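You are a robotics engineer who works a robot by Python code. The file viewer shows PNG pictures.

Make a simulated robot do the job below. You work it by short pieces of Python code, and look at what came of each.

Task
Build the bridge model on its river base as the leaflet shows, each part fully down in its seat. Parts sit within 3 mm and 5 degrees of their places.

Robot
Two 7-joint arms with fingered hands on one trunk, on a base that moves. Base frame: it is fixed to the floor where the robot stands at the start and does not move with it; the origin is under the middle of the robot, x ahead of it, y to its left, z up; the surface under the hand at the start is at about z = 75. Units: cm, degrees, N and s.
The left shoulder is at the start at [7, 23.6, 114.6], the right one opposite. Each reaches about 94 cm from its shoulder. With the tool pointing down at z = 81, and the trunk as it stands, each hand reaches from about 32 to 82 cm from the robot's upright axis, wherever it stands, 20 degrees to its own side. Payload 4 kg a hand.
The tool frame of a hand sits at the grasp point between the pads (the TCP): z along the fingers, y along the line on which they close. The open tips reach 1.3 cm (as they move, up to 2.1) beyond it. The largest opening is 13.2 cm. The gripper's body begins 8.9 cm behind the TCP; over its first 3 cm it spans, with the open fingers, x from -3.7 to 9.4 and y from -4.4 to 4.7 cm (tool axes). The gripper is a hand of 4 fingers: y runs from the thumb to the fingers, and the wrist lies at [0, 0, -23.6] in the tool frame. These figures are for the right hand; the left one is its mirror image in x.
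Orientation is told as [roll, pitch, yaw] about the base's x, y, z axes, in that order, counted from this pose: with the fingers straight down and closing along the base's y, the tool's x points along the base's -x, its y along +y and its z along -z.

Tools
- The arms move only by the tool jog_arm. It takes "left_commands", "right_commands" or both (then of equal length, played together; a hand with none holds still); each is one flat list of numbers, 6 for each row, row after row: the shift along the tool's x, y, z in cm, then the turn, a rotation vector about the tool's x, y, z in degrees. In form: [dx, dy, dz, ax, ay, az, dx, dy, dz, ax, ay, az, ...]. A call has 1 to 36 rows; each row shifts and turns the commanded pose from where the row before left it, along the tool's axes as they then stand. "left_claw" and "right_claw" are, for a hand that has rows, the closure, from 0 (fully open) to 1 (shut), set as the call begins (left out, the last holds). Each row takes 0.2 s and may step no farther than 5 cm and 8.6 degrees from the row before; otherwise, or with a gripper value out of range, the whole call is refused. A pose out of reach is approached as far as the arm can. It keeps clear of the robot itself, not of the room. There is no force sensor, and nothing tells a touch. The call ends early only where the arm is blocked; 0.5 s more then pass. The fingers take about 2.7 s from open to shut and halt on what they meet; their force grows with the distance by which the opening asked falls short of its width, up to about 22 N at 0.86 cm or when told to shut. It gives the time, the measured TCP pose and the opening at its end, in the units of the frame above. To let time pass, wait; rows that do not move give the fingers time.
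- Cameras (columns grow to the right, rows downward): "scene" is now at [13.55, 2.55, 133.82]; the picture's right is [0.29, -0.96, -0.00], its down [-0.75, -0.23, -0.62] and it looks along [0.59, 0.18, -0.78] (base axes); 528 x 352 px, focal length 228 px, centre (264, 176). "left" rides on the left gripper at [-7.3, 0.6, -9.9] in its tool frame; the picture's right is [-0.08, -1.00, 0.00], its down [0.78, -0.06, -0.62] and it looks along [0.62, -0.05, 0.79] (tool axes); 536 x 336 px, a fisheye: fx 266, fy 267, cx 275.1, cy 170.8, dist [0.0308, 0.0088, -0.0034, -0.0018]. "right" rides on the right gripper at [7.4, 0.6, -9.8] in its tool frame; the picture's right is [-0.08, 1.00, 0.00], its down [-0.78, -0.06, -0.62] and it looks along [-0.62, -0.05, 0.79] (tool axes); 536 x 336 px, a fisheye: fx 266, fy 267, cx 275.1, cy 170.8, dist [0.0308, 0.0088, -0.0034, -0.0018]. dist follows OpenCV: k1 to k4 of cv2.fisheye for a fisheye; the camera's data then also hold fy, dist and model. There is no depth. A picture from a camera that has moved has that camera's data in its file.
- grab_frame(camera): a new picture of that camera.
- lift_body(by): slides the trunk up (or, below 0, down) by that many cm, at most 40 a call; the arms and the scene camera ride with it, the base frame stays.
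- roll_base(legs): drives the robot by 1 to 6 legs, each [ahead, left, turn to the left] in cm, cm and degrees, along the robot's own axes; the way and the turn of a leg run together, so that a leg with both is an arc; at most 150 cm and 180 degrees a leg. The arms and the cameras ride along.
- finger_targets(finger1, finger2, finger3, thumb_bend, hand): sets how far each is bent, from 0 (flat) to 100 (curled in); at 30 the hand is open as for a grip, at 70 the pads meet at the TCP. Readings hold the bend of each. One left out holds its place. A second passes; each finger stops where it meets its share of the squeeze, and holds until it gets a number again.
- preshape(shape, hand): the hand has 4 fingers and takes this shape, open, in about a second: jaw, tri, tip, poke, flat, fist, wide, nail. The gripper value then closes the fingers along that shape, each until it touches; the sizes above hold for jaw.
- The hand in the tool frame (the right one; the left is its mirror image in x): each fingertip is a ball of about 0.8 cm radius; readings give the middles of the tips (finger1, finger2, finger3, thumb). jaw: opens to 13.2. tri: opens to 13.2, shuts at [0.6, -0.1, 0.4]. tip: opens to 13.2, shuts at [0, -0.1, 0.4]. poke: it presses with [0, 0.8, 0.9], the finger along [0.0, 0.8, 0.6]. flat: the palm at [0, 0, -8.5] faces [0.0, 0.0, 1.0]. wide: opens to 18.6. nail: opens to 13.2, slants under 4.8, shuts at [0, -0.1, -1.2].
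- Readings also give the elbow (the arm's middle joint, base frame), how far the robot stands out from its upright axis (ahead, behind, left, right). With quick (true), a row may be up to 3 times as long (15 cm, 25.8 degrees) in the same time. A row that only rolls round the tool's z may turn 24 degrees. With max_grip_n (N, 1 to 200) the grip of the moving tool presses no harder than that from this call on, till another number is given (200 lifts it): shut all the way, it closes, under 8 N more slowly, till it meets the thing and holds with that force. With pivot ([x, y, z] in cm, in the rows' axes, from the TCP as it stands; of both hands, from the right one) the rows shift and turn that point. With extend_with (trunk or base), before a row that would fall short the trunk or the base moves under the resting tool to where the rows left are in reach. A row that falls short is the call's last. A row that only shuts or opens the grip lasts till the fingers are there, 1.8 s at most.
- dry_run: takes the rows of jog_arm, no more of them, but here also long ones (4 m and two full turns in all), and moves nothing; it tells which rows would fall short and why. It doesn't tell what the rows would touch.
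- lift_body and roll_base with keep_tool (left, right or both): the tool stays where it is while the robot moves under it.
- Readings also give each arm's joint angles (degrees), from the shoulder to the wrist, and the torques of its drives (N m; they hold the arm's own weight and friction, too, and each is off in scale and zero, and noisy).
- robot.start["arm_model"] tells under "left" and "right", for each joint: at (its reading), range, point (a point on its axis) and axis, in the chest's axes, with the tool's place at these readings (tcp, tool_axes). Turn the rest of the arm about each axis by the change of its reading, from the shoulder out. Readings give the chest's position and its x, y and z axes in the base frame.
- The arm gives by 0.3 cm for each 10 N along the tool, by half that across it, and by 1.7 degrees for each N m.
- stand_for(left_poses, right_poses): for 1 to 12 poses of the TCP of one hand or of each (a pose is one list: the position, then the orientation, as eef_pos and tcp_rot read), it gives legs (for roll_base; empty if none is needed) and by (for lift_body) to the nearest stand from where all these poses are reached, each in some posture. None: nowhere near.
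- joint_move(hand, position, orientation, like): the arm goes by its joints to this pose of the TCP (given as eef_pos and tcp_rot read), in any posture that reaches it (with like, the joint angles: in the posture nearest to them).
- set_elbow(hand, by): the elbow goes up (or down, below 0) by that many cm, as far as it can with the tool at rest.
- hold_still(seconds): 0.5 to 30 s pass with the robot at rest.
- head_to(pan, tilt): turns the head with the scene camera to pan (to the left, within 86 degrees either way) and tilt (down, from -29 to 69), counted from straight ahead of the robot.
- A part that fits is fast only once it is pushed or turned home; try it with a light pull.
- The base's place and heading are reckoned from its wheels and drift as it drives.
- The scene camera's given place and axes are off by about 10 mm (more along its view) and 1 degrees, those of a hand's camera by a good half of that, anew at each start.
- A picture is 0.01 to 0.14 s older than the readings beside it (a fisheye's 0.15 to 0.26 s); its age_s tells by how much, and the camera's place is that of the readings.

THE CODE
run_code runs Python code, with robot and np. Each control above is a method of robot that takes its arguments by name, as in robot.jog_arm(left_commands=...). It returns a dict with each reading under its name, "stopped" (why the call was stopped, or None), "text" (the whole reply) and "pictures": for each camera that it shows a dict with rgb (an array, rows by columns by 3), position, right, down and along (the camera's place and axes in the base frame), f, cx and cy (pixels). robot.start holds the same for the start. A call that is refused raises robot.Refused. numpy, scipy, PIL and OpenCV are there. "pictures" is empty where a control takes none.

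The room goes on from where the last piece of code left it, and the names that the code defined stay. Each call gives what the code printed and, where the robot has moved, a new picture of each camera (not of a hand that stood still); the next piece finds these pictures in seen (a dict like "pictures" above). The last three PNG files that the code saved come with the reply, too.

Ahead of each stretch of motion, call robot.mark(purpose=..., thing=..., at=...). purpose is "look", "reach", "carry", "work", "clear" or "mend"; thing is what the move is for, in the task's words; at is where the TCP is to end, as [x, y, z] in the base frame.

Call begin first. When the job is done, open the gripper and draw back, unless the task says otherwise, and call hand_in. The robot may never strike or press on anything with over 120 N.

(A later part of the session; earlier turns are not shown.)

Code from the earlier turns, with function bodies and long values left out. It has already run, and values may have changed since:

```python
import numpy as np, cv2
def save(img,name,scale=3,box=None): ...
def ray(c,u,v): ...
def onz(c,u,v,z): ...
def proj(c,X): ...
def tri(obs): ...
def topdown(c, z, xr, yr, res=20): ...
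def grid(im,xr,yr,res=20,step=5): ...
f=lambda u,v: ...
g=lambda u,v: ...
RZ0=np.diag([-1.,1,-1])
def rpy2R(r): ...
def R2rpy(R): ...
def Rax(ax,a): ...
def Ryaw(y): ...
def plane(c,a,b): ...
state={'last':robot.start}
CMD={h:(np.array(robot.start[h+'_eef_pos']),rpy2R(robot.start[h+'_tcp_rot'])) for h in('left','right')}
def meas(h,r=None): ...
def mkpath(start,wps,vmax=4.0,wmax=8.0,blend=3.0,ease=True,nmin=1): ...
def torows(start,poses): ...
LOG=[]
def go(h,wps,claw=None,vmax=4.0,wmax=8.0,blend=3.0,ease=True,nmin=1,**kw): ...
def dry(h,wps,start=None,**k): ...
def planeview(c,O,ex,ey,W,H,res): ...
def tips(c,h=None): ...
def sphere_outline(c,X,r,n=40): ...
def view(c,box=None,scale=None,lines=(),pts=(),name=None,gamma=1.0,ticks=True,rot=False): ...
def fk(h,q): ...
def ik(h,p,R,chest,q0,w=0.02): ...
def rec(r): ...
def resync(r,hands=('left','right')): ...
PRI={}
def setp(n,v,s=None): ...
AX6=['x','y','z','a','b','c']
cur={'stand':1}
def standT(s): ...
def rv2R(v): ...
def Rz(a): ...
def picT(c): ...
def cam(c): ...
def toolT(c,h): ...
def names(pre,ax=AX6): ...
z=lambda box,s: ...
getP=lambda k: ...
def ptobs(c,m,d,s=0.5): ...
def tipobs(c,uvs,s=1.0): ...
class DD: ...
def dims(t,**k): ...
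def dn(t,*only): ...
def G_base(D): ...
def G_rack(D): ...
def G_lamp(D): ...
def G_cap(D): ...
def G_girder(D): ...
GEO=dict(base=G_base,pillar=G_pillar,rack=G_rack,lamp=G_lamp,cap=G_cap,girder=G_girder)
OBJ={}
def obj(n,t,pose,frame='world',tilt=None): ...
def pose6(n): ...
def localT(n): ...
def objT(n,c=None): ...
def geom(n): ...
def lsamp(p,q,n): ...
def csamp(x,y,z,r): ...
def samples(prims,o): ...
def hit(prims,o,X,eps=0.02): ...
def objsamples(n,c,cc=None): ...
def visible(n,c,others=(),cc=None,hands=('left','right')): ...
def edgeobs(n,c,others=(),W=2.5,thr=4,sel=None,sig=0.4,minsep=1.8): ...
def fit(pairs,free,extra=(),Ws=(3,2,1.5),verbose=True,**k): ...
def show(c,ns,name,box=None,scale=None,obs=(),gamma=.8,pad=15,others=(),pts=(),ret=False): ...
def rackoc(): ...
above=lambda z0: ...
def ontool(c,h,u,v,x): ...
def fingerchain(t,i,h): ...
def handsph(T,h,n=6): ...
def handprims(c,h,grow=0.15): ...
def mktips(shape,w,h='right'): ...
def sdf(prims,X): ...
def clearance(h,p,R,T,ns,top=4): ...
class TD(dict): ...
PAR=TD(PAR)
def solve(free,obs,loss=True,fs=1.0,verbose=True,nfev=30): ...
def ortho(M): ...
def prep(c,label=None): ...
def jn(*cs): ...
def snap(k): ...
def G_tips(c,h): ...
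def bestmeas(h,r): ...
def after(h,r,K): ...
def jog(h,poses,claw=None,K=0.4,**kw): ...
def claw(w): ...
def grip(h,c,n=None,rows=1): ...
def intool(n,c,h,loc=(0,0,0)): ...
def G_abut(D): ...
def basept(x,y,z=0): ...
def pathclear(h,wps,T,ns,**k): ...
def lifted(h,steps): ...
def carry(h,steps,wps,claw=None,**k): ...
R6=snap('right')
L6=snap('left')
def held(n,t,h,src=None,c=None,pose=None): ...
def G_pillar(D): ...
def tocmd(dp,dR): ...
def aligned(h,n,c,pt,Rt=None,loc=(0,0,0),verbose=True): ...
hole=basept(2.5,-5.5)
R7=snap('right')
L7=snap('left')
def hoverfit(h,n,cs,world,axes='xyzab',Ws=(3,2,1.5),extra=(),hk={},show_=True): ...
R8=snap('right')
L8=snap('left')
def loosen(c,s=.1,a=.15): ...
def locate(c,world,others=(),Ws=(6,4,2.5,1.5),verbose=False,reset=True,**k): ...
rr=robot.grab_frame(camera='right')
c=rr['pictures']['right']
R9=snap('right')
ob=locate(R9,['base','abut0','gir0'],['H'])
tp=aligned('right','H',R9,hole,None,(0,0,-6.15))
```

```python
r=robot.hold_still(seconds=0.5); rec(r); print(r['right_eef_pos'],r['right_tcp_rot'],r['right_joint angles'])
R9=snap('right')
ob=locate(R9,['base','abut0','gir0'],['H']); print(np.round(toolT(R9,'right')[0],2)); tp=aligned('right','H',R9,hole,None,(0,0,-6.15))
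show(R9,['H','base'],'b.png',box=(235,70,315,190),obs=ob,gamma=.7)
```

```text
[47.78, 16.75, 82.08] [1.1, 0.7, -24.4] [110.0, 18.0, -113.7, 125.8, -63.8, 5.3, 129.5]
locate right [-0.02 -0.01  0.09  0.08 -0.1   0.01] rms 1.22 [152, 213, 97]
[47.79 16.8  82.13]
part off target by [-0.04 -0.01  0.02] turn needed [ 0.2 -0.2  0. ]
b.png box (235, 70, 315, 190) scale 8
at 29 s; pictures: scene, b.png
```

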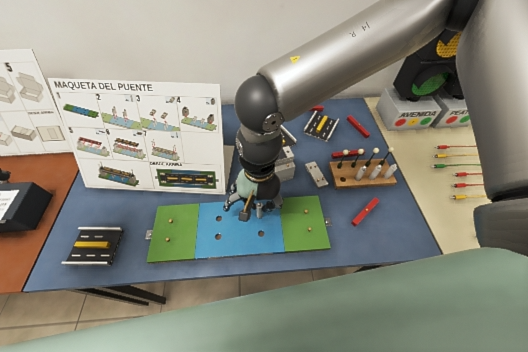

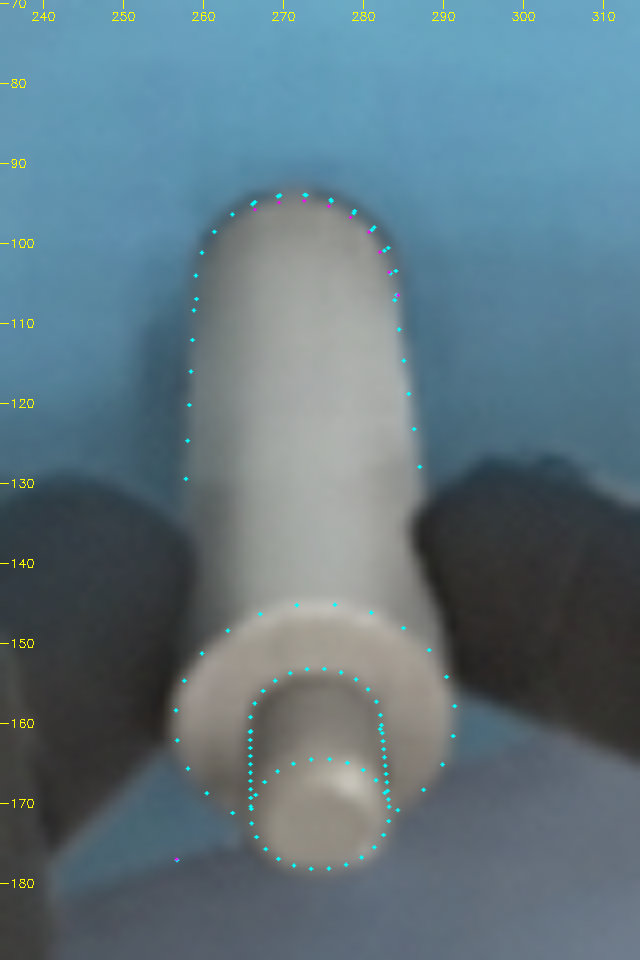

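```python
_jog=jog
def jog(h,poses,claw=None,K=0.4,rest=2,**kw):
    poses=list(poses)+[poses[-1]]*min(rest,36-len(poses)); return _jog(h,poses,claw,K,**kw)
def grip(h,c,n=None,rows=1):
    kw={} if n is None else dict(max_grip_n=n)
    r=jog(h,[CMD[h]]*rows,c,K=0,rest=0,**kw); print('   tips',r[h+'_fingertips']); return r
robot.mark(purpose='work',thing='pillar 1',at=list(np.round(CMD['right'][0]+[0,0,-1.3],1)))
tq0=state['last']['right_joint torques']
p,R=CMD['right']; CMDb=p.copy()
r=jog('right',[(p+[0.02,0,-z_],R) for z_ in(.2,.45,.75,1.05,1.3)],K=0)
print(tq0,r['right_joint torques'])
R10=snap('right');L10=snap('left')
ob=locate(R10,['base','abut0','gir0'],['H']); PRI['H.z']=(.73,.3)
ob=fit([('H',R10,[],dict(sel=above(76.9))),('H',L10,[],dict(sel=above(76.9)))],names('H','xyzab'))
print(objT('H',R10)[0],hole)
show(R10,['H','base'],'b.png',box=(235,70,315,190),obs=ob,gamma=.7)
```

```text
right t=30.2 pos [47.89 16.76 80.92] rot [  1.1   0.6 -24.4] err [ 0.21 -0.06  0.21] [-0.2  0.1 -0.3] w 1.35 
[18.93, 0.88, 7.92, -0.03, -0.3, 0.14, 0.14] [18.7, 0.01, 6.37, 0.91, -0.49, 0.11, 0.15]
locate right [ 0.02  0.01  0.16  0.07  0.13 -0.01] rms 1.31 [161, 169, 99]
rms 1.14 n 83
   H x=-0.05(0.02) y=-0.08(0.00) z=0.91(0.04) a=-1.42(0.13) b=-2.18(0.49)
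[47.76213847 16.69476913 81.86773039] [47.83672415 16.67142278 76.6797923 ]
b.png box (235, 70, 315, 190) scale 8
at 30 s; pictures: scene, right, b.png
```

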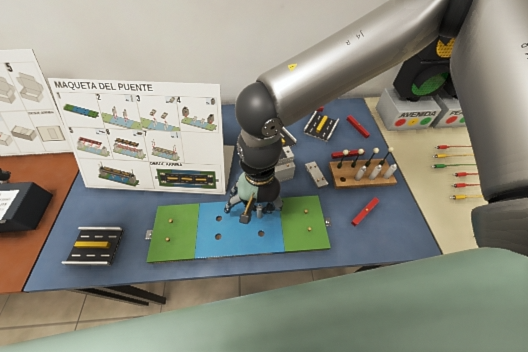

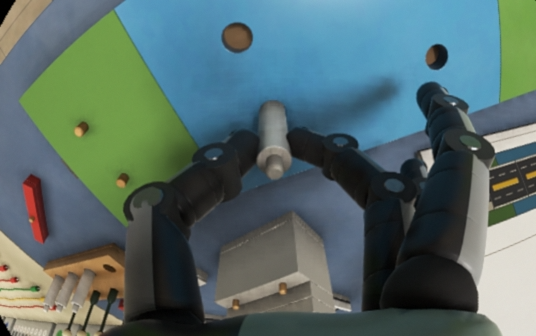

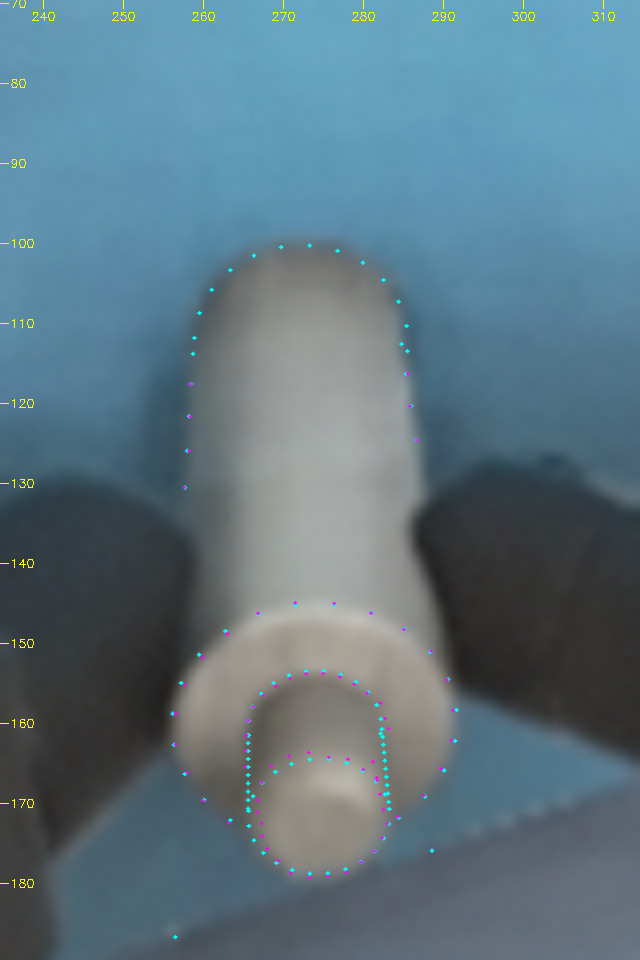

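```python
p,R=CMD['right']
r=jog('right',[(p+[0,0,-z_],R) for z_ in(.2,.4)],K=0)
print(r['right_joint torques'],r['right_fingertips'])
R11=snap('right')
ob=locate(R11,['base','abut0','gir0'],['H']); PRI['H.z']=(.73,.3); PAR['H.z']=.73;PAR['H.x']=.06;PRI['H.x']=(.06,.01);PAR['H.b']=-.6
ob=fit([('H',R11,[],dict(sel=above(76.9)))],names('H','xyza'))
print(objT('H',R11)[0],hole,toolT(R11,'right')[0],toolT(R10,'right')[0])
show(R11,['H','base'],'b.png',box=(235,70,315,190),obs=ob,gamma=.7)
```

```text
right t=31.3 pos [47.81 16.77 80.32] rot [  1.1   0.6 -24.4] err [ 0.13 -0.05  0.01] [-0.2  0.1 -0.3] w 1.28 
[18.2, 0.25, 7.12, 0.08, -0.5, 0.15, 0.12] [[2.3, 7.84, 0.41], [0.0, 1.13, 0.37], [-2.29, 7.77, 0.44], [0.05, -1.47, 0.12]]
locate right [ 0.11 -0.01  0.15  0.02  0.2  -0.05] rms 1.29 [160, 160, 100]
rms 1.30 n 42
   H x=0.06(0.01) y=-0.03(0.00) z=0.77(0.02) a=-1.62(0.16)
[47.92259883 16.73183286 81.19915418] [47.83672415 16.67142278 76.6797923 ] [47.88148326 16.80439661 80.4277803 ] [47.83438916 16.77258604 80.95813277]
b.png box (235, 70, 315, 190) scale 8
at 31 s; pictures: scene, right, b.png
```

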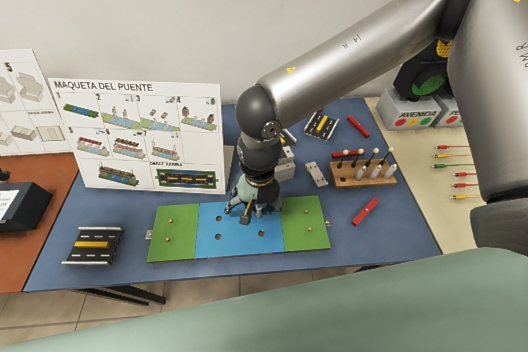

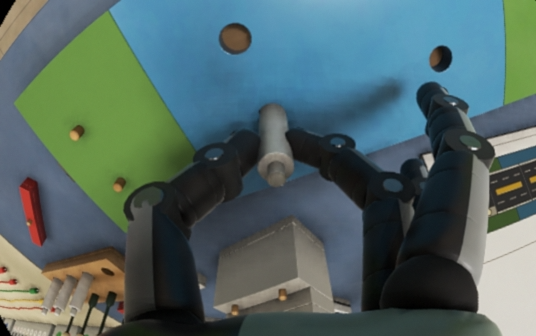

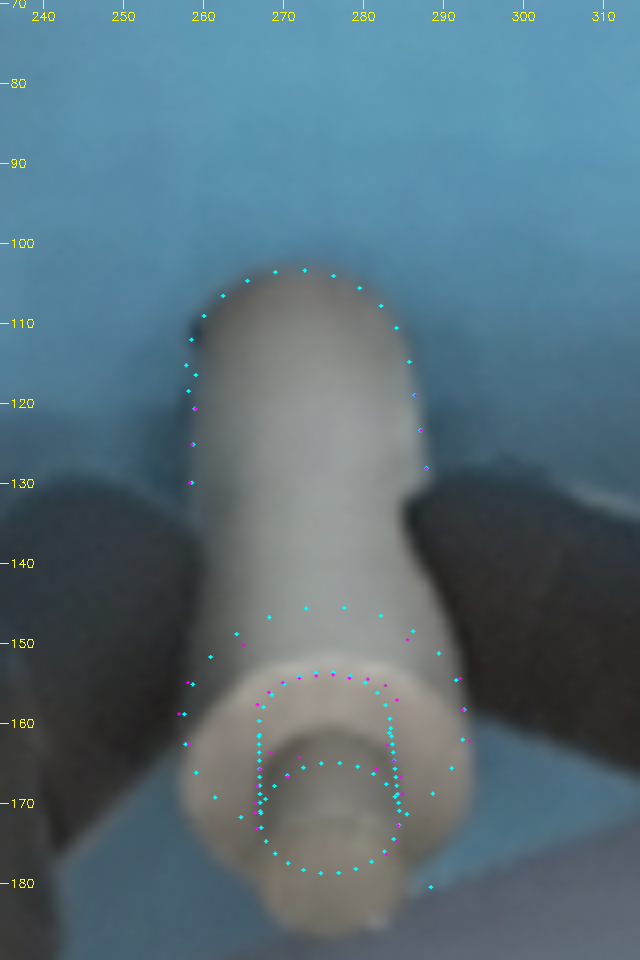

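```python
GEO['floor']=lambda D:[('circ',t*2.5,s*5.5,-D.d,D.r) for s in(-1,1) for t in(-1,1)]
dims('floor',d=(1.2,.5),r=(.85,.02)); obj('floor','floor',[0,0,0,0,0,0],frame='base')
def inhole(c):
    o=cam(c)['position']; C=[basept(t*2.5,s*5.5) for s in(-1,1) for t in(-1,1) if (s,t)!=(-1,1)]
    def sel(k,x):
        y=o+(x-o)*(PAR['base.z']-o[2])/(x[2]-o[2]); return min(np.linalg.norm(y-q) for q in C)<.65
    return dict(sel=sel,thr=2)
ob=fit([('floor',c,[],inhole(c)) for c in(R6,R9,R10,R11)],dn('floor','d'))
show(R11,['floor'],'a.png',box=(400,30,480,90),obs=ob,gamma=.7)
PAR['H.z']=1.25;PRI['H.z']=(1.25,.3)
ob=fit([('H',R11,[],dict(sel=above(76.9)))],names('H','xyza')); print(objT('H',R11)[0])
```

```text
rms 0.48 n 45
   D_floor d=1.14(0.01)
a.png box (400, 30, 480, 90) scale 10
rms 1.03 n 71
   H x=0.05(0.01) y=-0.02(0.00) z=1.29(0.01) a=-1.60(0.13)
[47.92791141 16.73294489 81.71417237]
at 31 s; pictures: a.png
```

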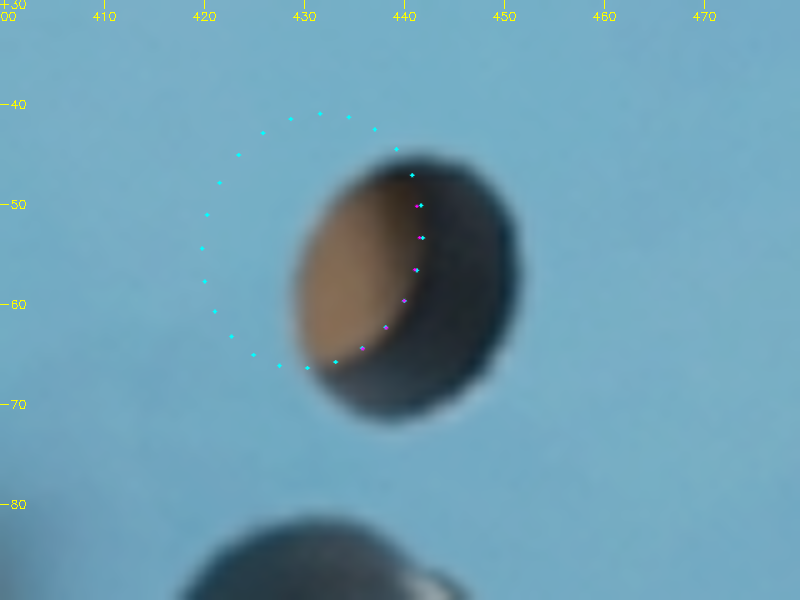

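```python
WORLD=['base','abut0','cap0','gir0','gir1','rack']+['lamp%d'%i for i in range(4)]+['pil%d'%i for i in range(4)]
def seat(n,x,y,z_,yaw=0):
    X=basept(x,y,z_); obj(n,OBJ[n][0],[*X,0,0,PAR['base.c']+yaw])
def w2c(p,R):
    Rs,ts=standT(cur['stand']); return Rs.T@(np.array(p,float)-ts),Rs.T@R
def leave(h,w,up,wps,T=None,skip=(),hold=2,dry_=False,**k):
    p,R=CMD[h]; pre=[(p,R)]*hold+lifted(h,up); kk={a:k.pop(a) for a in('vmax','wmax','blend') if a in k}
    ps=pre+mkpath(pre[-1],wps,**kk)
    if T is not None:
        m={}; Rs,ts=standT(cur['stand'])
        for i,(p,R) in enumerate(ps):
            if i<len(pre)-1: continue
            for n,d in clearance(h,Rs@p+ts,Rs@R,T,[n for n in WORLD if n not in skip],99):
                if n not in m or d<m[n][0]: m[n]=(d,i)
        m=sorted(m.items(),key=lambda x:x[1])[:5]; print(len(ps),'rows; clearance',m)
        assert dry_ or m[0][1][0]>0.1
    if dry_: return ps
    cl=None if w is None else claw(w)
    while len(ps)>34: jog(h,ps[:28],cl,K=0,rest=0,**k); ps=ps[28:]
    return jog(h,ps,cl,**k)
def pillar_reach(i):
    Rg=Ryaw(-38); pg=pose6('pil%d'%i)[:3]+[0,0,-.55]+Rg@[0,.12,0]; p0=CMD['right'][0]
    robot.mark(purpose='reach',thing='pillar %d'%(i+1),at=list(np.round(pg,1)))
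    leave('right',2.6,[1.5,2.5],[(np.r_[p0[:2]+[0,-2],87.5],Ryaw(-26)),(pg+[-1,2,6.7],Rg),(pg+[0,0,4.2],Rg),(pg,Rg)],mktips('tip',2.6),vmax=3.2,blend=1.5)
    c=snap('right'); n='pil%d'%i
    ob=locate(c,[w for w in WORLD if w in('rack','cap0','gir0','gir1') or w.startswith('lamp')],WORLD,sel=above(75.3))
    print('pillar in tool',intool(n,c,'right',(0,0,-1)))
    show(c,[n,'rack'],'a.png',box=(190,70,360,200),gamma=.7,others=WORLD); return c
seat('pil0',2.5,-5.5,5.0)
c=pillar_reach(1)
```

```text
18 rows; clearance [('pil1', (0.44, 16)), ('lamp0', (0.51, 17)), ('pil2', (0.56, 17)), ('pil0', (1.35, 3)), ('lamp1', (2.42, 15))]
right t=36.9 pos [ 54.59 -13.98  81.17] rot [  0.    0.1 -37.9] err [ 0.29 -0.05  0.09] [0.1 0.1 0.1] w 2.59 
locate right [-0.05 -0.11 -0.17 -0.12  0.06  0.03] rms 0.90 [176, 27, 55, 46, 22, 61, 73, 70]
pillar in tool (array([-0.2 , -0.09, -0.4 ]), array([ 0. , -0.5, 37.9]))
a.png box (190, 70, 360, 200) scale 7
at 37 s; pictures: scene, right, a.png
```

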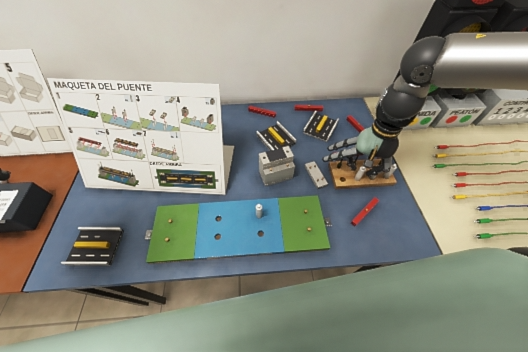

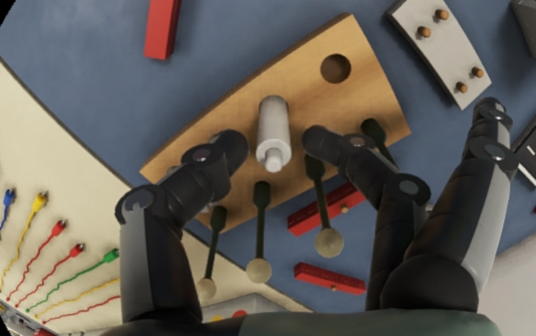

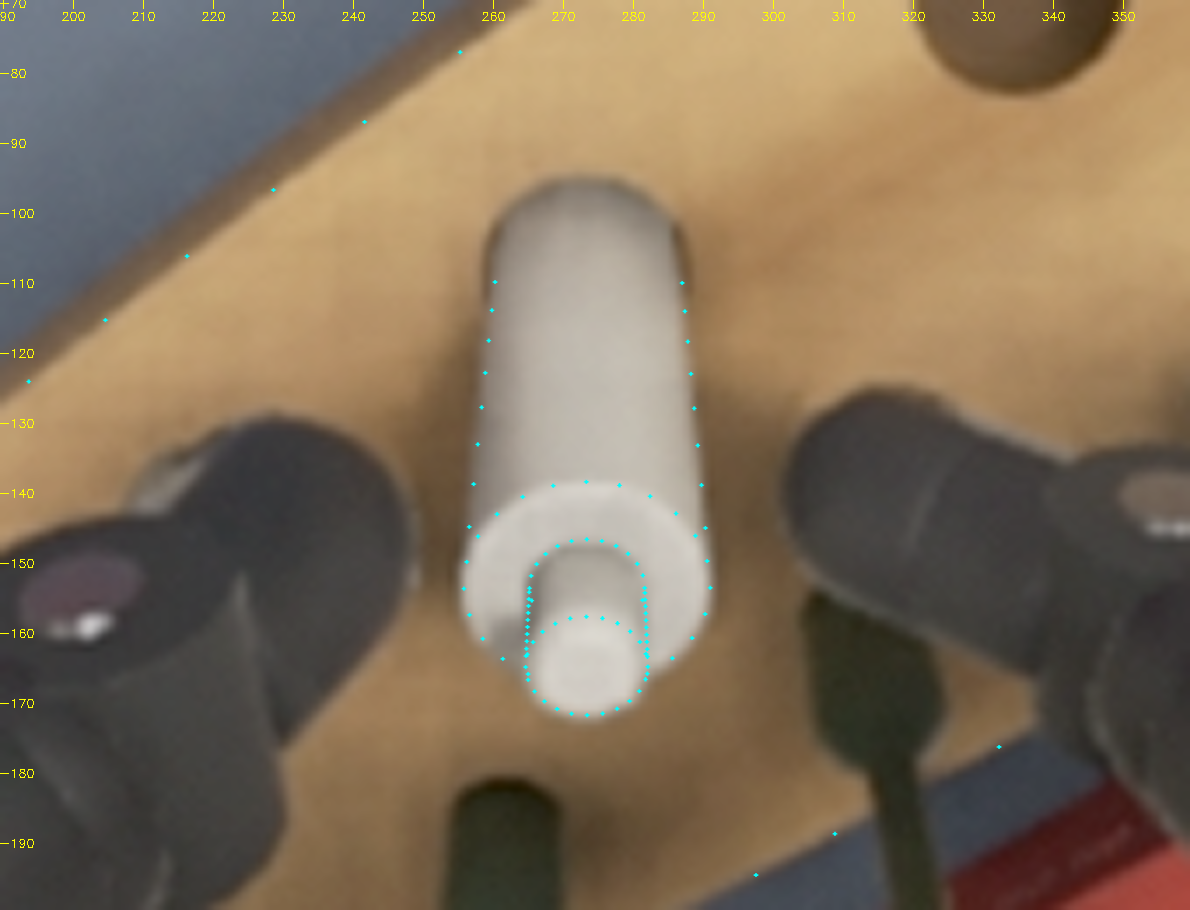

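```python
def nudge_grip(h,d,n,c=1.0):
    p,R=CMD[h]; q=p+R@RZ0@np.array(d,float)
    r=jog(h,[(q,R)],c,K=0,rest=0,max_grip_n=n); r=grip(h,c) if r[h+'_width']>state.get('wmax',99) else r
    print('   tips',r[h+'_fingertips']); return r
def pillar_carry(i,c,hx,hy):
    n='pil%d'%i; d=intool(n,c,'right',(0,0,-1))[0]; d=np.array([d[0]-.02,d[1]+.1,0])
    r=nudge_grip('right',d,12)
    if r['right_width']>1.6: r=grip('right',1.0)
    assert 1.1<r['right_width']<1.65
    z0=intool(n,c,'right')[0][2]
    hole=basept(hx,hy); Rp=Ryaw(-24); p0=CMD['right'][0]
    robot.mark(purpose='carry',thing='pillar %d'%(i+1),at=list(np.round(hole+[0,0,4.4],1)))
    tgt=hole+[0,0,6.15-z0+.7]+Rp@[0,.15,0]
    hi=89.5
    leave('right',None,[.7,1.3],[(p0+[0,0,4.5],CMD['right'][1]),(np.r_[p0[:2]+[-3,4],88],Ryaw(-33)),(np.r_[hole[:2]+[0,-2.5],hi if hy>0 else 87],Rp),(tgt+[0,0,2],Rp),(tgt,Rp)],r['right_fingertips'],skip=[n],hold=0,vmax=3.2,blend=1.5)
    WORLD.remove(n)
    held('H','pillar','right',pose=[.03,-.09,z0+.03,-.7,0,0]); PRI['H.z']=(z0+.03,.04)
    return pillar_look(hole)
def pillar_look(hole):
    c=snap('right'); l=snap('left')
    locate(c,['base','abut0','gir0'],['H']+WORLD); locate(l,['base'],['H']+WORLD,Ws=(2,1.5))
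    ob=fit([('H',c,WORLD)],names('H','xyzab'),Ws=(5,3),verbose=False)
    ob=fit([('H',c,WORLD),('H',l,WORLD)],names('H','xyzab'),Ws=(2,1.5))
    aligned('right','H',c,hole,None,(0,0,-6.15))
    show(c,['H','base'],'a.png',box=(225,60,325,190),obs=ob,gamma=.7,others=WORLD); show(l,['H'],'b.png',obs=ob,pad=20,others=WORLD)
    return c,hole
c,hole=pillar_carry(1,c,-2.5,-5.5)
```

```text
right t=37.6 pos [ 54.26 -13.8   81.12] rot [  0.    0.1 -37.9] err [0.01 0.01 0.  ] [0.  0.  0.1] w 1.56 
   tips [[2.36, 10.3, -1.22], [-0.05, 1.52, 0.52], [-2.33, 10.28, -1.11], [0.05, -1.81, 0.42]]
16 rows; clearance [('lamp0', (1.46, 1)), ('pil2', (1.67, 1)), ('lamp1', (2.43, 1)), ('pil0', (3.19, 15)), ('lamp2', (4.77, 1))]
right t=42.1 pos [42.95 17.37 82.87] rot [  0.1  -0.1 -24.2] err [ 0.02  0.01 -0.06] [ 0.1 -0.1 -0.2] w 1.23 
locate right [-0.09  0.06  0.1   0.05  0.04 -0.13] rms 1.07 [107, 150, 92]
locate left [-0.04 -0.1  -0.03 -0.05 -0.03  0.01] rms 1.04 [140]
rms 1.10 n 96
   H x=0.06(0.02) y=0.04(0.00) z=0.76(0.03) a=-3.36(0.07) b=-0.75(0.14)
part off target by [-0.03 -0.14  0.88] turn needed [ 3.3 -0.7  0. ]
a.png box (225, 60, 325, 190) scale 7
b.png box (242, 235, 285, 291) scale 10
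at 42 s; pictures: scene, right, a.png, b.png
```

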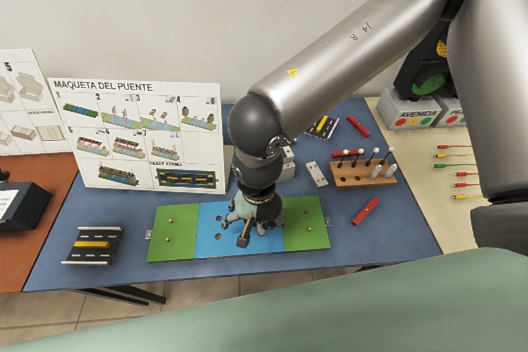

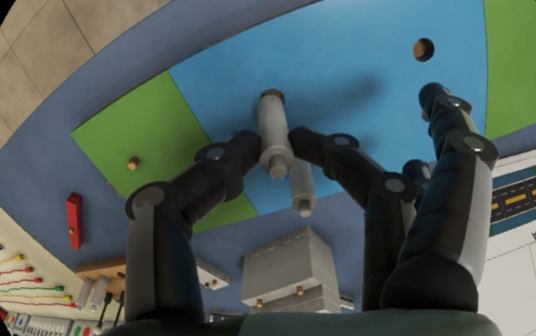

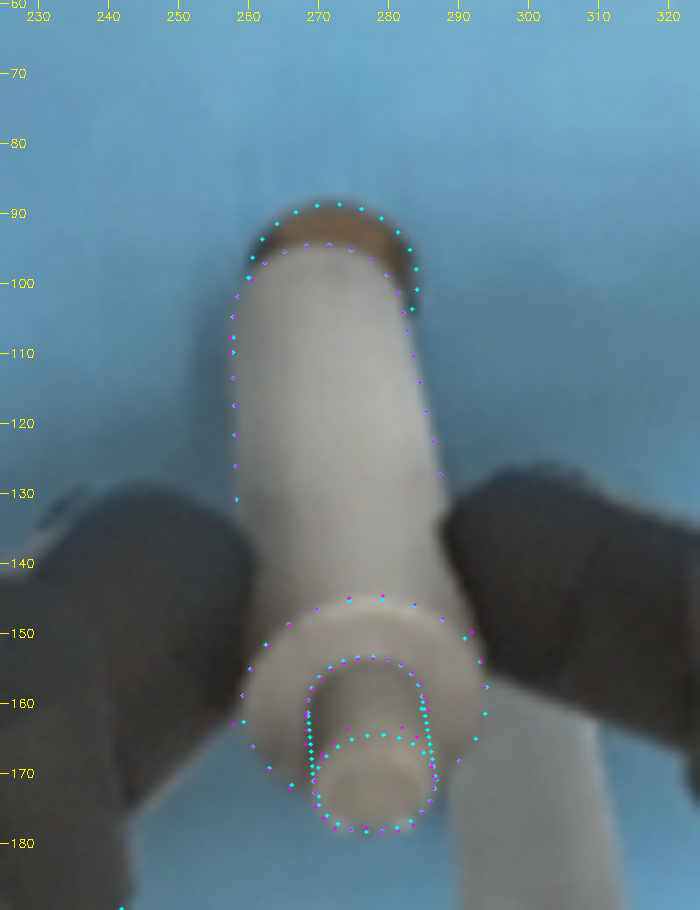

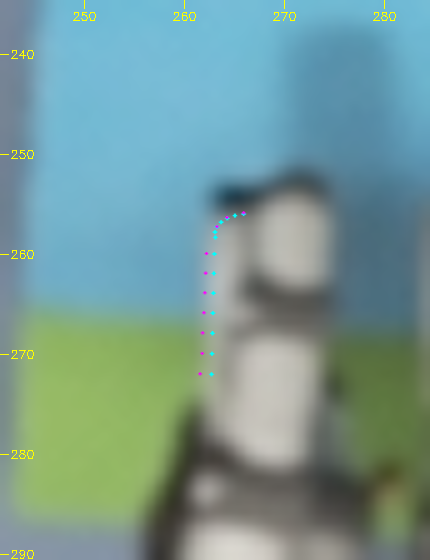

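```python
tp=aligned('right','H',c,hole+[0,0,.25],None,(0,0,-6.15))
r=go('right',[tp],vmax=.5,wmax=2,K=0)
c,hole=pillar_look(hole)
```

```text
part off target by [-0.03 -0.14  0.63] turn needed [ 3.3 -0.7  0. ]
right t=43.2 pos [42.91 17.35 82.26] rot [  3.3   0.7 -24.1] err [ 0.01  0.16 -0.02] [-0.1  0.1 -0. ] w 1.23 
locate right [ 0.03 -0.01  0.12 -0.01  0.03 -0.05] rms 1.07 [110, 136, 92]
locate left [-0.04 -0.1  -0.03 -0.07 -0.02  0.03] rms 1.04 [138]
rms 1.08 n 90
   H x=0.10(0.02) y=0.03(0.00) z=0.71(0.03) a=-3.40(0.08) b=-0.55(0.14)
part off target by [ 0.1  -0.01  0.18] turn needed [ 0.1 -0.2  0. ]
a.png box (225, 60, 325, 190) scale 7
b.png box (242, 232, 285, 289) scale 10
at 43 s; pictures: scene, right, a.png, b.png
```

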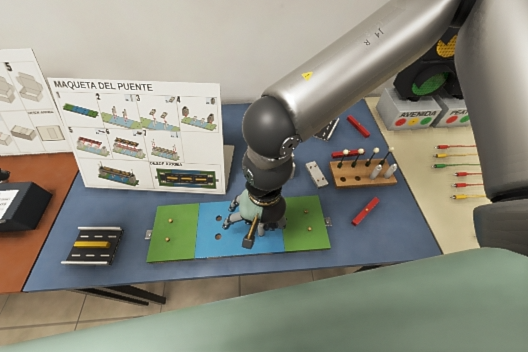

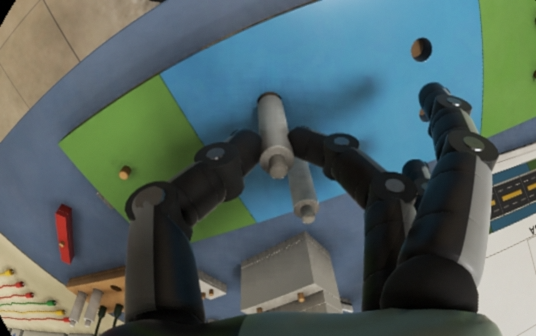

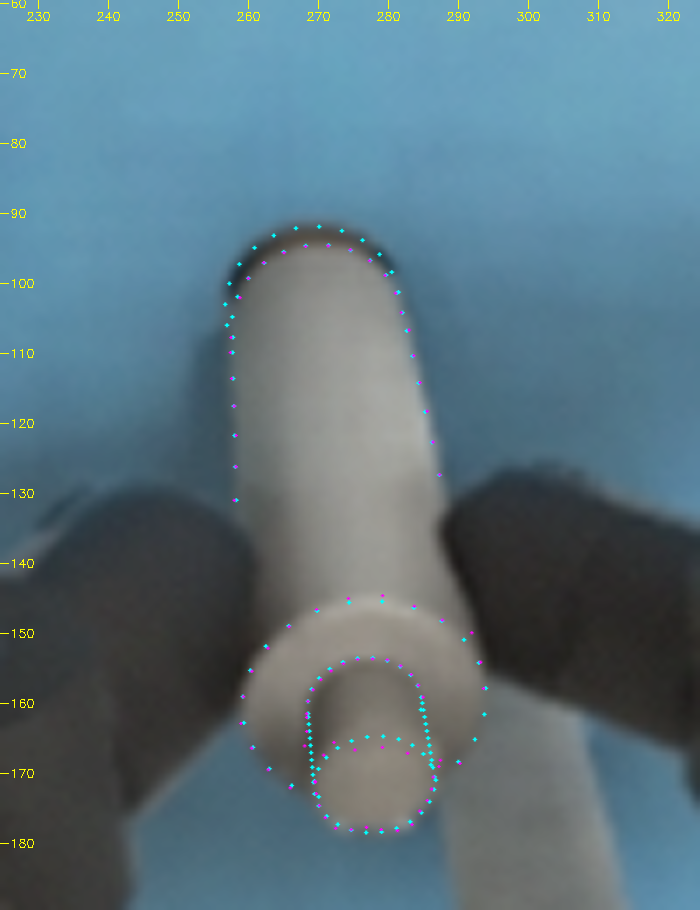

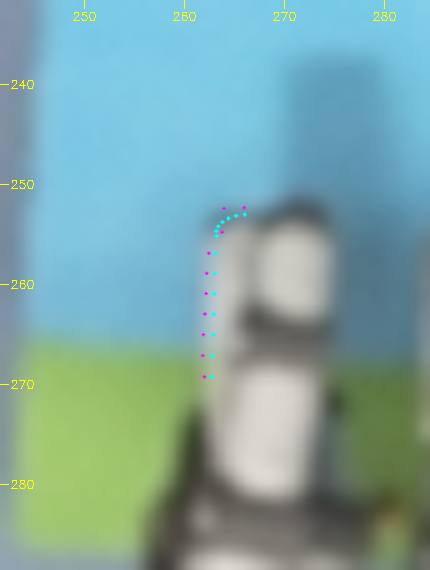

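```python
def insert(h,tp,depth,step=.3,over=.15,first=None):
    """tp: command pose with the part at the rim"""
    p,R=CMD[h]; z0=p[2]; z1=tp[0][2]-depth-over; ps=[(np.r_[tp[0][:2],z0-min(.3,max(0,(z0-tp[0][2])*.4))],tp[1])]
    zz=ps[0][0][2]; n=int(np.ceil((zz-z1)/step))
    ps+=[(np.r_[tp[0][:2],zz+(z1-zz)*(k+1)/n],tp[1]) for k in range(n)]
    return jog(h,ps,K=0)
def pillar_in(i,c,hole,f=1.):
    tp=aligned('right','H',c,hole,None,(0,0,-6.15)); p=CMD['right'][0]
    robot.mark(purpose='work',thing='pillar %d'%(i+1),at=list(np.round(tp[0]+[0,0,-1.3],1)))
    r=insert('right',(np.r_[p[:2]+f*(tp[0][:2]-p[:2]),tp[0][2]],tp[1]),1.15,over=.2)
    c=snap('right'); locate(c,['base','abut0','gir0'],['H']+WORLD)
    z0=PAR['H.z']; PRI['H.z']=(z0,.5); PRI['H.x']=(PAR['H.x'],.01)
    ob=fit([('H',c,WORLD,dict(sel=above(76.9)))],names('H','xyza'),Ws=(5,3,1.5))
    print('slip %.2f'%(PAR['H.z']-z0),'shoulder over base',np.round(objT('H',c)[0]-hole,2))
    show(c,['H','base'],'a.png',box=(225,60,325,190),obs=ob,gamma=.7,others=WORLD)
pillar_in(1,c,hole,.75)
```

```text
part off target by [ 0.1  -0.01  0.18] turn needed [ 0.1 -0.2  0. ]
right t=44.9 pos [42.8  17.37 80.97] rot [  3.3   0.7 -24.1] err [-0.01  0.18  0.22] [-0.1  0.3 -0. ] w 1.24 
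locate right [-0.06 -0.05  0.08  0.02 -0.04 -0.06] rms 1.09 [103, 80, 96]
rms 1.06 n 69
   H x=0.09(0.01) y=0.04(0.00) z=0.75(0.01) a=-3.35(0.13)
slip 0.03 shoulder over base [-0.06 -0.01  5.06]
a.png box (225, 60, 325, 190) scale 7
at 45 s; pictures: scene, right, a.png
```

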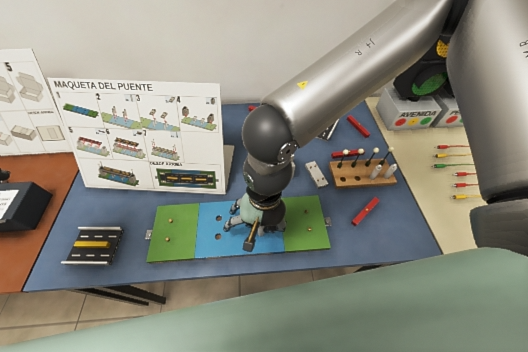

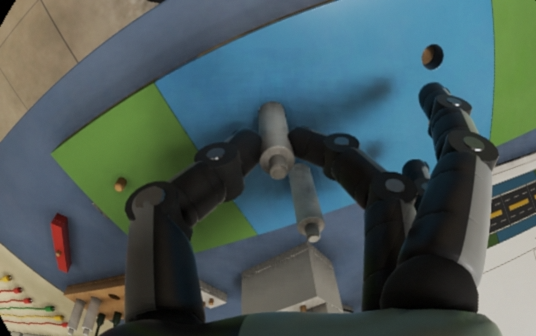

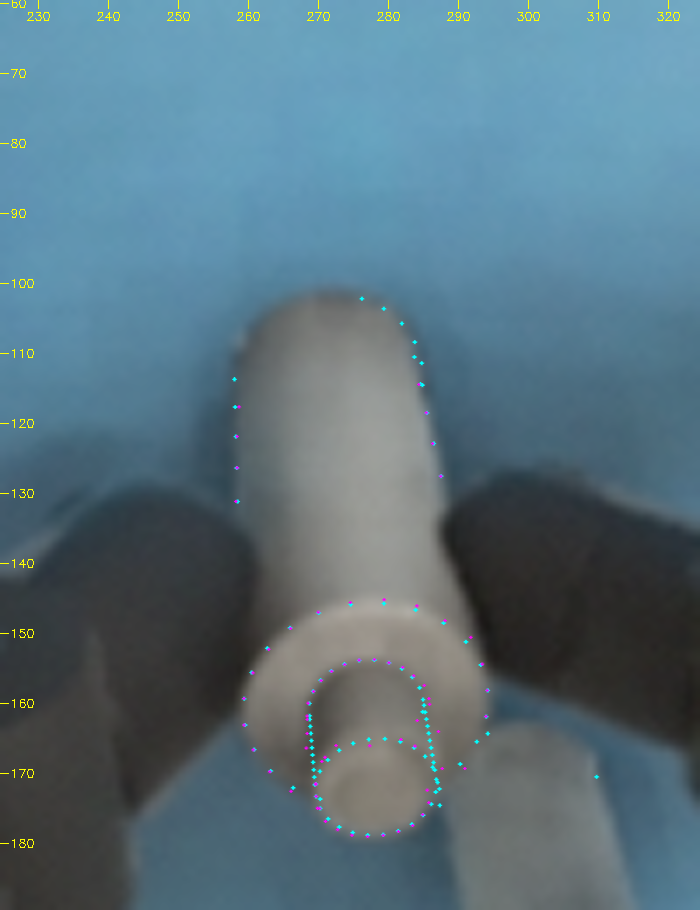

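```python
seat('pil1',-2.5,-5.5,5.0); WORLD.append('pil1')
c=pillar_reach(2)
```

```text
20 rows; clearance [('lamp0', (0.05, 18)), ('pil2', (0.43, 18)), ('lamp1', (0.53, 19)), ('pil3', (0.66, 19)), ('pil1', (1.64, 3))]
Traceback (most recent call last):
  File "code37", line 3, in <module>
    c=pillar_reach(2)
  File "code33", line 25, in pillar_reach
    leave('right',2.6,[1.5,2.5],[(np.r_[p0[:2]+[0,-2],87.5],Ryaw(-26)),(pg+[-1,2,6.7],Rg),(pg+[0,0,4.2],Rg),(pg,Rg)],mktips('tip',2.6),vmax=3.2,blend=1.5)
    ~~~~~^^^^^^^^^^^^^^^^^^^^^^^^^^^^^^^^^^^^^^^^^^^^^^^^^^^^^^^^^^^^^^^^^^^^^^^^^^^^^^^^^^^^^^^^^^^^^^^^^^^^^^^^^^^^^^^^^^^^^^^^^^^^^^^^^^^^^^^^^^^^^^^^^
  File "code33", line 17, in leave
    assert dry_ or m[0][1][0]>0.1
           ^^^^^^^^^^^^^^^^^^^^^^
AssertionError
at 45 s; pictures: none, as the robot has not moved
```

```python
for i in(2,3):
  for yaw in(-50,-44,-38,-34,-30,-6,16,20,24):
    p=pose6('pil%d'%i)[:3]+[0,0,-.5]+Ryaw(yaw)@[0,.12,0]; m={}
    for dz in(0,.5,1,1.5,2,3):
        for n,d in clearance('right',p+[0,0,dz],Ryaw(yaw),mktips('tip',2.6),[n for n in WORLD if n not in['pil%d'%k for k in range(i+1)]]): m[n]=min(d,m.get(n,9))
    print(i,yaw,sorted(m.items(),key=lambda x:x[1])[:3])
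```

```text
2 -50 [('lamp0', -1.19), ('lamp1', 0.14), ('pil3', 1.27)]
2 -44 [('lamp0', -0.97), ('lamp1', 0.31), ('pil3', 0.97)]
2 -38 [('lamp0', 0.06), ('lamp1', 0.56), ('pil3', 0.67)]
2 -34 [('pil3', 0.48), ('lamp1', 0.56), ('lamp0', 0.71)]
2 -30 [('lamp0', 0.03), ('pil3', 0.31), ('lamp1', 0.67)]
2 -6 [('pil3', -0.46), ('lamp0', 0.73), ('lamp1', 2.45)]
2 16 [('pil3', 0.22), ('lamp3', 1.06), ('lamp2', 2.66)]
2 20 [('pil3', 0.39), ('lamp3', 0.78), ('lamp2', 2.47)]
2 24 [('lamp3', 0.54), ('pil3', 0.57), ('lamp2', 2.25)]
3 -50 [('lamp1', -1.15), ('lamp2', 0.12), ('lamp3', 1.71)]
3 -44 [('lamp1', -0.99), ('lamp2', 0.27), ('lamp3', 2.07)]
3 -38 [('lamp1', 0.04), ('lamp2', 0.51), ('lamp0', 1.91)]
3 -34 [('lamp2', 0.5), ('lamp1', 0.72), ('lamp0', 2.02)]
3 -30 [('lamp1', 0.05), ('lamp2', 0.6), ('lamp0', 2.31)]
3 -6 [('lamp1', 0.71), ('lamp0', 2.21), ('lamp2', 2.38)]
3 16 [('lamp3', 2.66), ('rack', 3.06), ('lamp1', 3.93)]
3 20 [('lamp3', 2.47), ('rack', 3.06), ('lamp1', 4.45)]
3 24 [('lamp3', 2.26), ('rack', 3.06), ('lamp2', 4.75)]
at 45 s; pictures: none, as the robot has not moved
```

```python
def pillar_reach(i,yaw):
    Rg=Ryaw(yaw); pg=pose6('pil%d'%i)[:3]+[0,0,-.5]+Rg@[0,.12,0]; p0=CMD['right'][0]; y0=R2rpy(CMD['right'][1])[2]
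    robot.mark(purpose='reach',thing='pillar %d'%(i+1),at=list(np.round(pg,1)))
    leave('right',2.6,[1.5,2.5],[(np.r_[p0[:2]+[0,-2],87.5],Ryaw(y0+.1*(yaw-y0))),(pg+[-1,2,6.7],Rg),(pg+[0,0,4.2],Rg),(pg,Rg)],mktips('tip',2.6),vmax=3.5,blend=1.5)
    c=snap('right'); n='pil%d'%i
    ob=locate(c,[w for w in WORLD if w in('rack','cap0','gir0','gir1') or w.startswith('lamp')],WORLD,sel=above(75.3))
    print('pillar in tool',intool(n,c,'right',(0,0,-1)))
    show(c,[n,'rack'],'a.png',box=(190,70,360,200),gamma=.7,others=WORLD); return c
c=pillar_reach(2,23)
```

```text
19 rows; clearance [('pil2', (0.42, 18)), ('pil3', (0.52, 18)), ('lamp3', (0.6, 18)), ('pil1', (1.64, 3)), ('lamp2', (2.34, 17))]
right t=50.7 pos [ 53.73 -18.19  81.23] rot [-0.1  0.  23.2] err [0.05 0.09 0.08] [-0.1 -0.   0.2] w 2.81 
locate right [-0.04 -0.17 -0.06 -0.04  0.03 -0.04] rms 1.10 [14, 52, 79, 47, 52, 69, 66, 12]
pillar in tool (array([ 0.02, -0.02, -0.43]), array([ -0.5,  -0.6, -23.1]))
a.png box (190, 70, 360, 200) scale 7
at 51 s; pictures: scene, right, a.png
```

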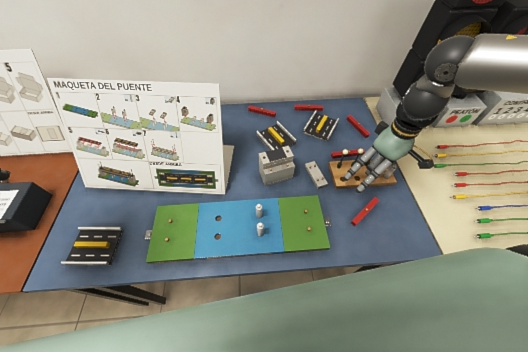

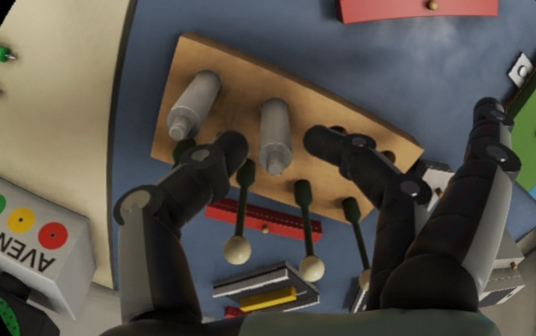

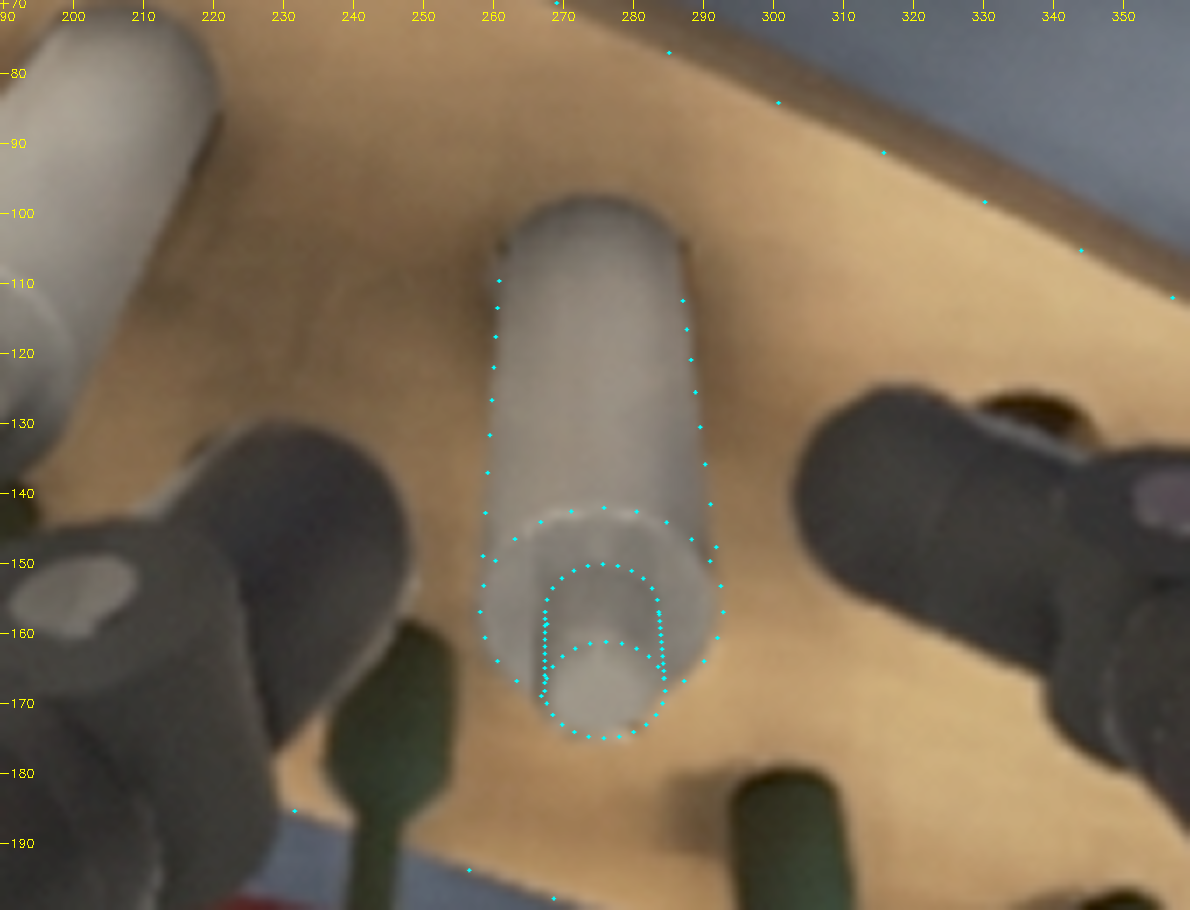

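```python
def pillar_carry(i,c,hx,hy,yaw):
    n='pil%d'%i; d=intool(n,c,'right',(0,0,-1))[0]; d=np.array([d[0]-.02,d[1]+.1,0])
    r=nudge_grip('right',d,12) if np.linalg.norm(d)>.12 else grip('right',1.0,12)
    assert 1.1<r['right_width']<1.65
    z0=intool(n,c,'right')[0][2]
    hole=basept(hx,hy); Rp=Ryaw(yaw); p0=CMD['right'][0]
    robot.mark(purpose='carry',thing='pillar %d'%(i+1),at=list(np.round(hole+[0,0,4.4],1)))
    tgt=hole+[0,0,6.15-z0+.7]+Rp@[0,.15,0]
    leave('right',None,[.7,1.3],[(p0+[0,0,4.5],CMD['right'][1]),(np.r_[p0[:2]+[-2,5],89.8],CMD['right'][1]),(np.r_[hole[:2]+[0,-4],89.8],Rp),(tgt+[0,0,3],Rp),(tgt,Rp)],r['right_fingertips'],skip=[n],hold=2 if r['right_width']>1.45 else 0,vmax=3.6,blend=1.8)
    WORLD.remove(n)
    held('H','pillar','right',pose=[.03,-.05,z0+.03,-1.5,0,0]); PRI['H.z']=(z0+.03,.04)
    return pillar_look(hole)
def pillar_look(hole):
    c=snap('right'); l=snap('left')
    locate(c,['base','abut0','pil0','pil1'],['H']+WORLD,sel=lambda k,x:x[2]>76.5); locate(l,['base'],['H']+WORLD,Ws=(2,1.5))
    ob=fit([('H',c,WORLD)],names('H','xyzab'),Ws=(5,3),verbose=False)
    ob=fit([('H',c,WORLD),('H',l,WORLD,dict(sig=1.))],names('H','xyzab'),Ws=(2,1.5))
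    aligned('right','H',c,hole,None,(0,0,-6.15))
    show(c,['H','base'],'a.png',box=(225,60,325,190),obs=ob,gamma=.7,others=WORLD); show(l,['H','base'],'b.png',obs=ob,box=(250,200,320,280),others=WORLD)
    return c,hole
c,hole=pillar_carry(2,c,2.5,5.5,18)
```

```text
right t=52.0 pos [ 53.72 -18.18  81.2 ] rot [-0.1  0.  23.2] err [0.02 0.06 0.02] [-0.1 -0.   0.1] w 1.28 
   tips [[2.31, 9.97, -1.0], [0.03, 1.15, 0.56], [-2.29, 9.98, -0.98], [0.04, -1.69, 0.27]]
19 rows; clearance [('pil3', (1.63, 1)), ('lamp3', (1.74, 1)), ('lamp2', (2.27, 1)), ('lamp1', (4.64, 1)), ('base', (4.92, 18))]
right t=57.1 pos [49.02 27.74 82.82] rot [-0.2  0.2 18. ] err [ 0.02 -0.01 -0.14] [-0.3  0.1  0. ] w 1.25 
locate right [-0.12 -0.03  0.09  0.16 -0.17  0.05] rms 1.36 [96, 224, 84]
locate left [-0.03  0.04 -0.02 -0.04 -0.   -0.01] rms 0.91 [121]
rms 1.33 n 73
   H x=0.07(0.02) y=-0.08(0.01) z=0.56(0.03) a=-1.63(0.09) b=0.15(0.17)
part off target by [ 0.02 -0.04  0.71] turn needed [ 1.7  0.4 -0. ]
a.png box (225, 60, 325, 190) scale 7
b.png box (250, 200, 320, 280) scale 10
at 57 s; pictures: scene, right, a.png, b.png
```

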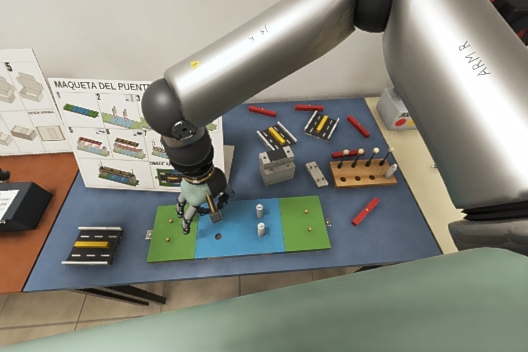

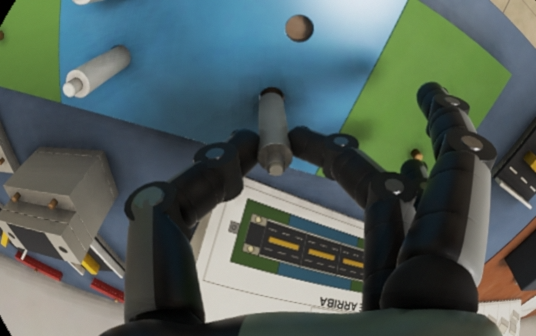

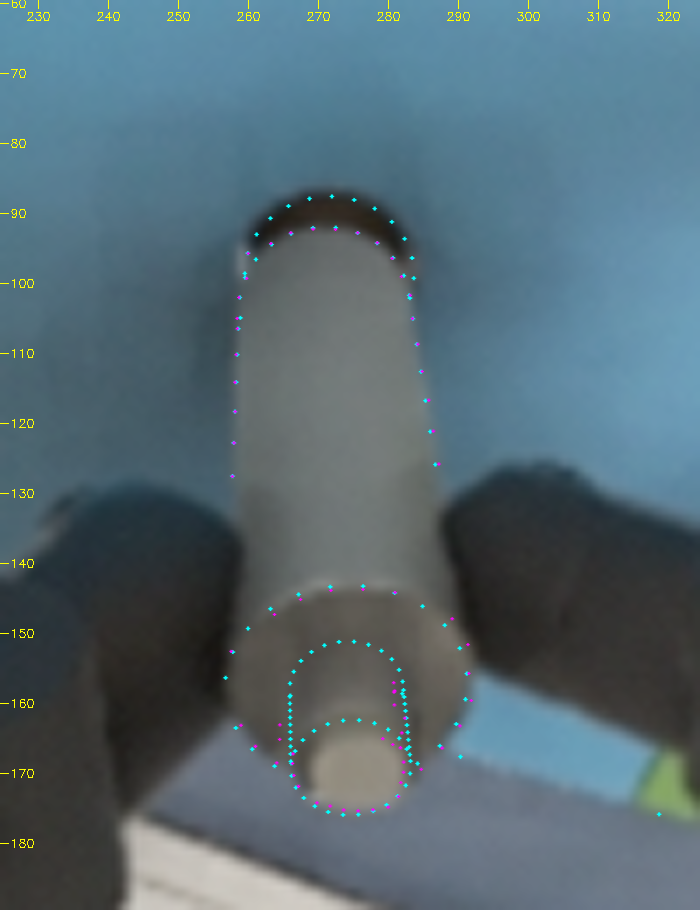

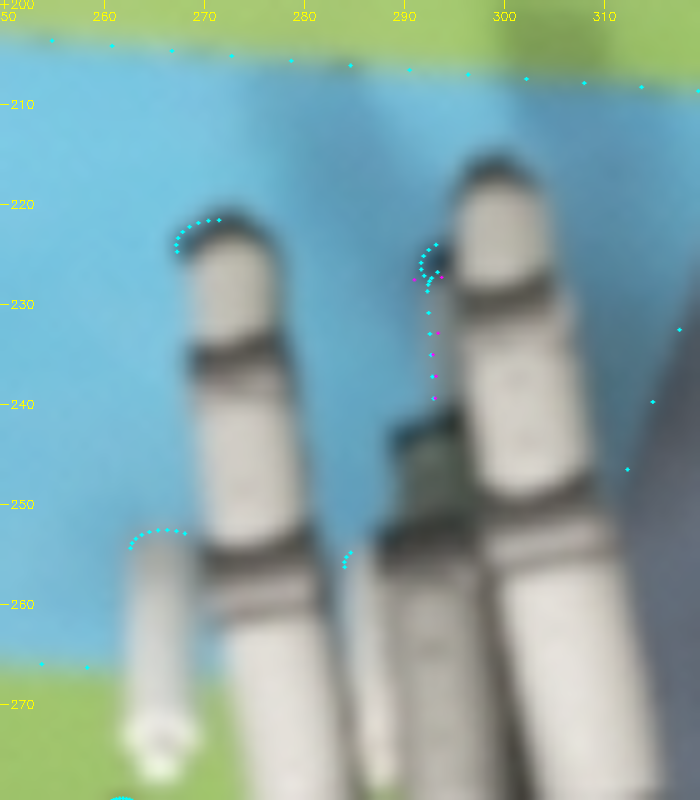

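```python
pillar_in(2,c,hole)
```

```text
part off target by [ 0.02 -0.04  0.71] turn needed [ 1.7  0.4 -0. ]
right t=59.0 pos [49.04 27.71 80.9 ] rot [ 1.5 -0.1 17.9] err [0.02 0.09 0.05] [-0.1 -0.1 -0.1] w 1.26 
locate right [ 0.04 -0.1   0.16  0.06  0.14 -0.12] rms 1.18 [79, 208]
rms 1.42 n 50
   H x=0.07(0.01) y=-0.06(0.00) z=0.62(0.02) a=-1.56(0.14)
slip 0.06 shoulder over base [ 0.1  -0.02  5.  ]
a.png box (225, 60, 325, 190) scale 7
at 59 s; pictures: scene, right, a.png
```

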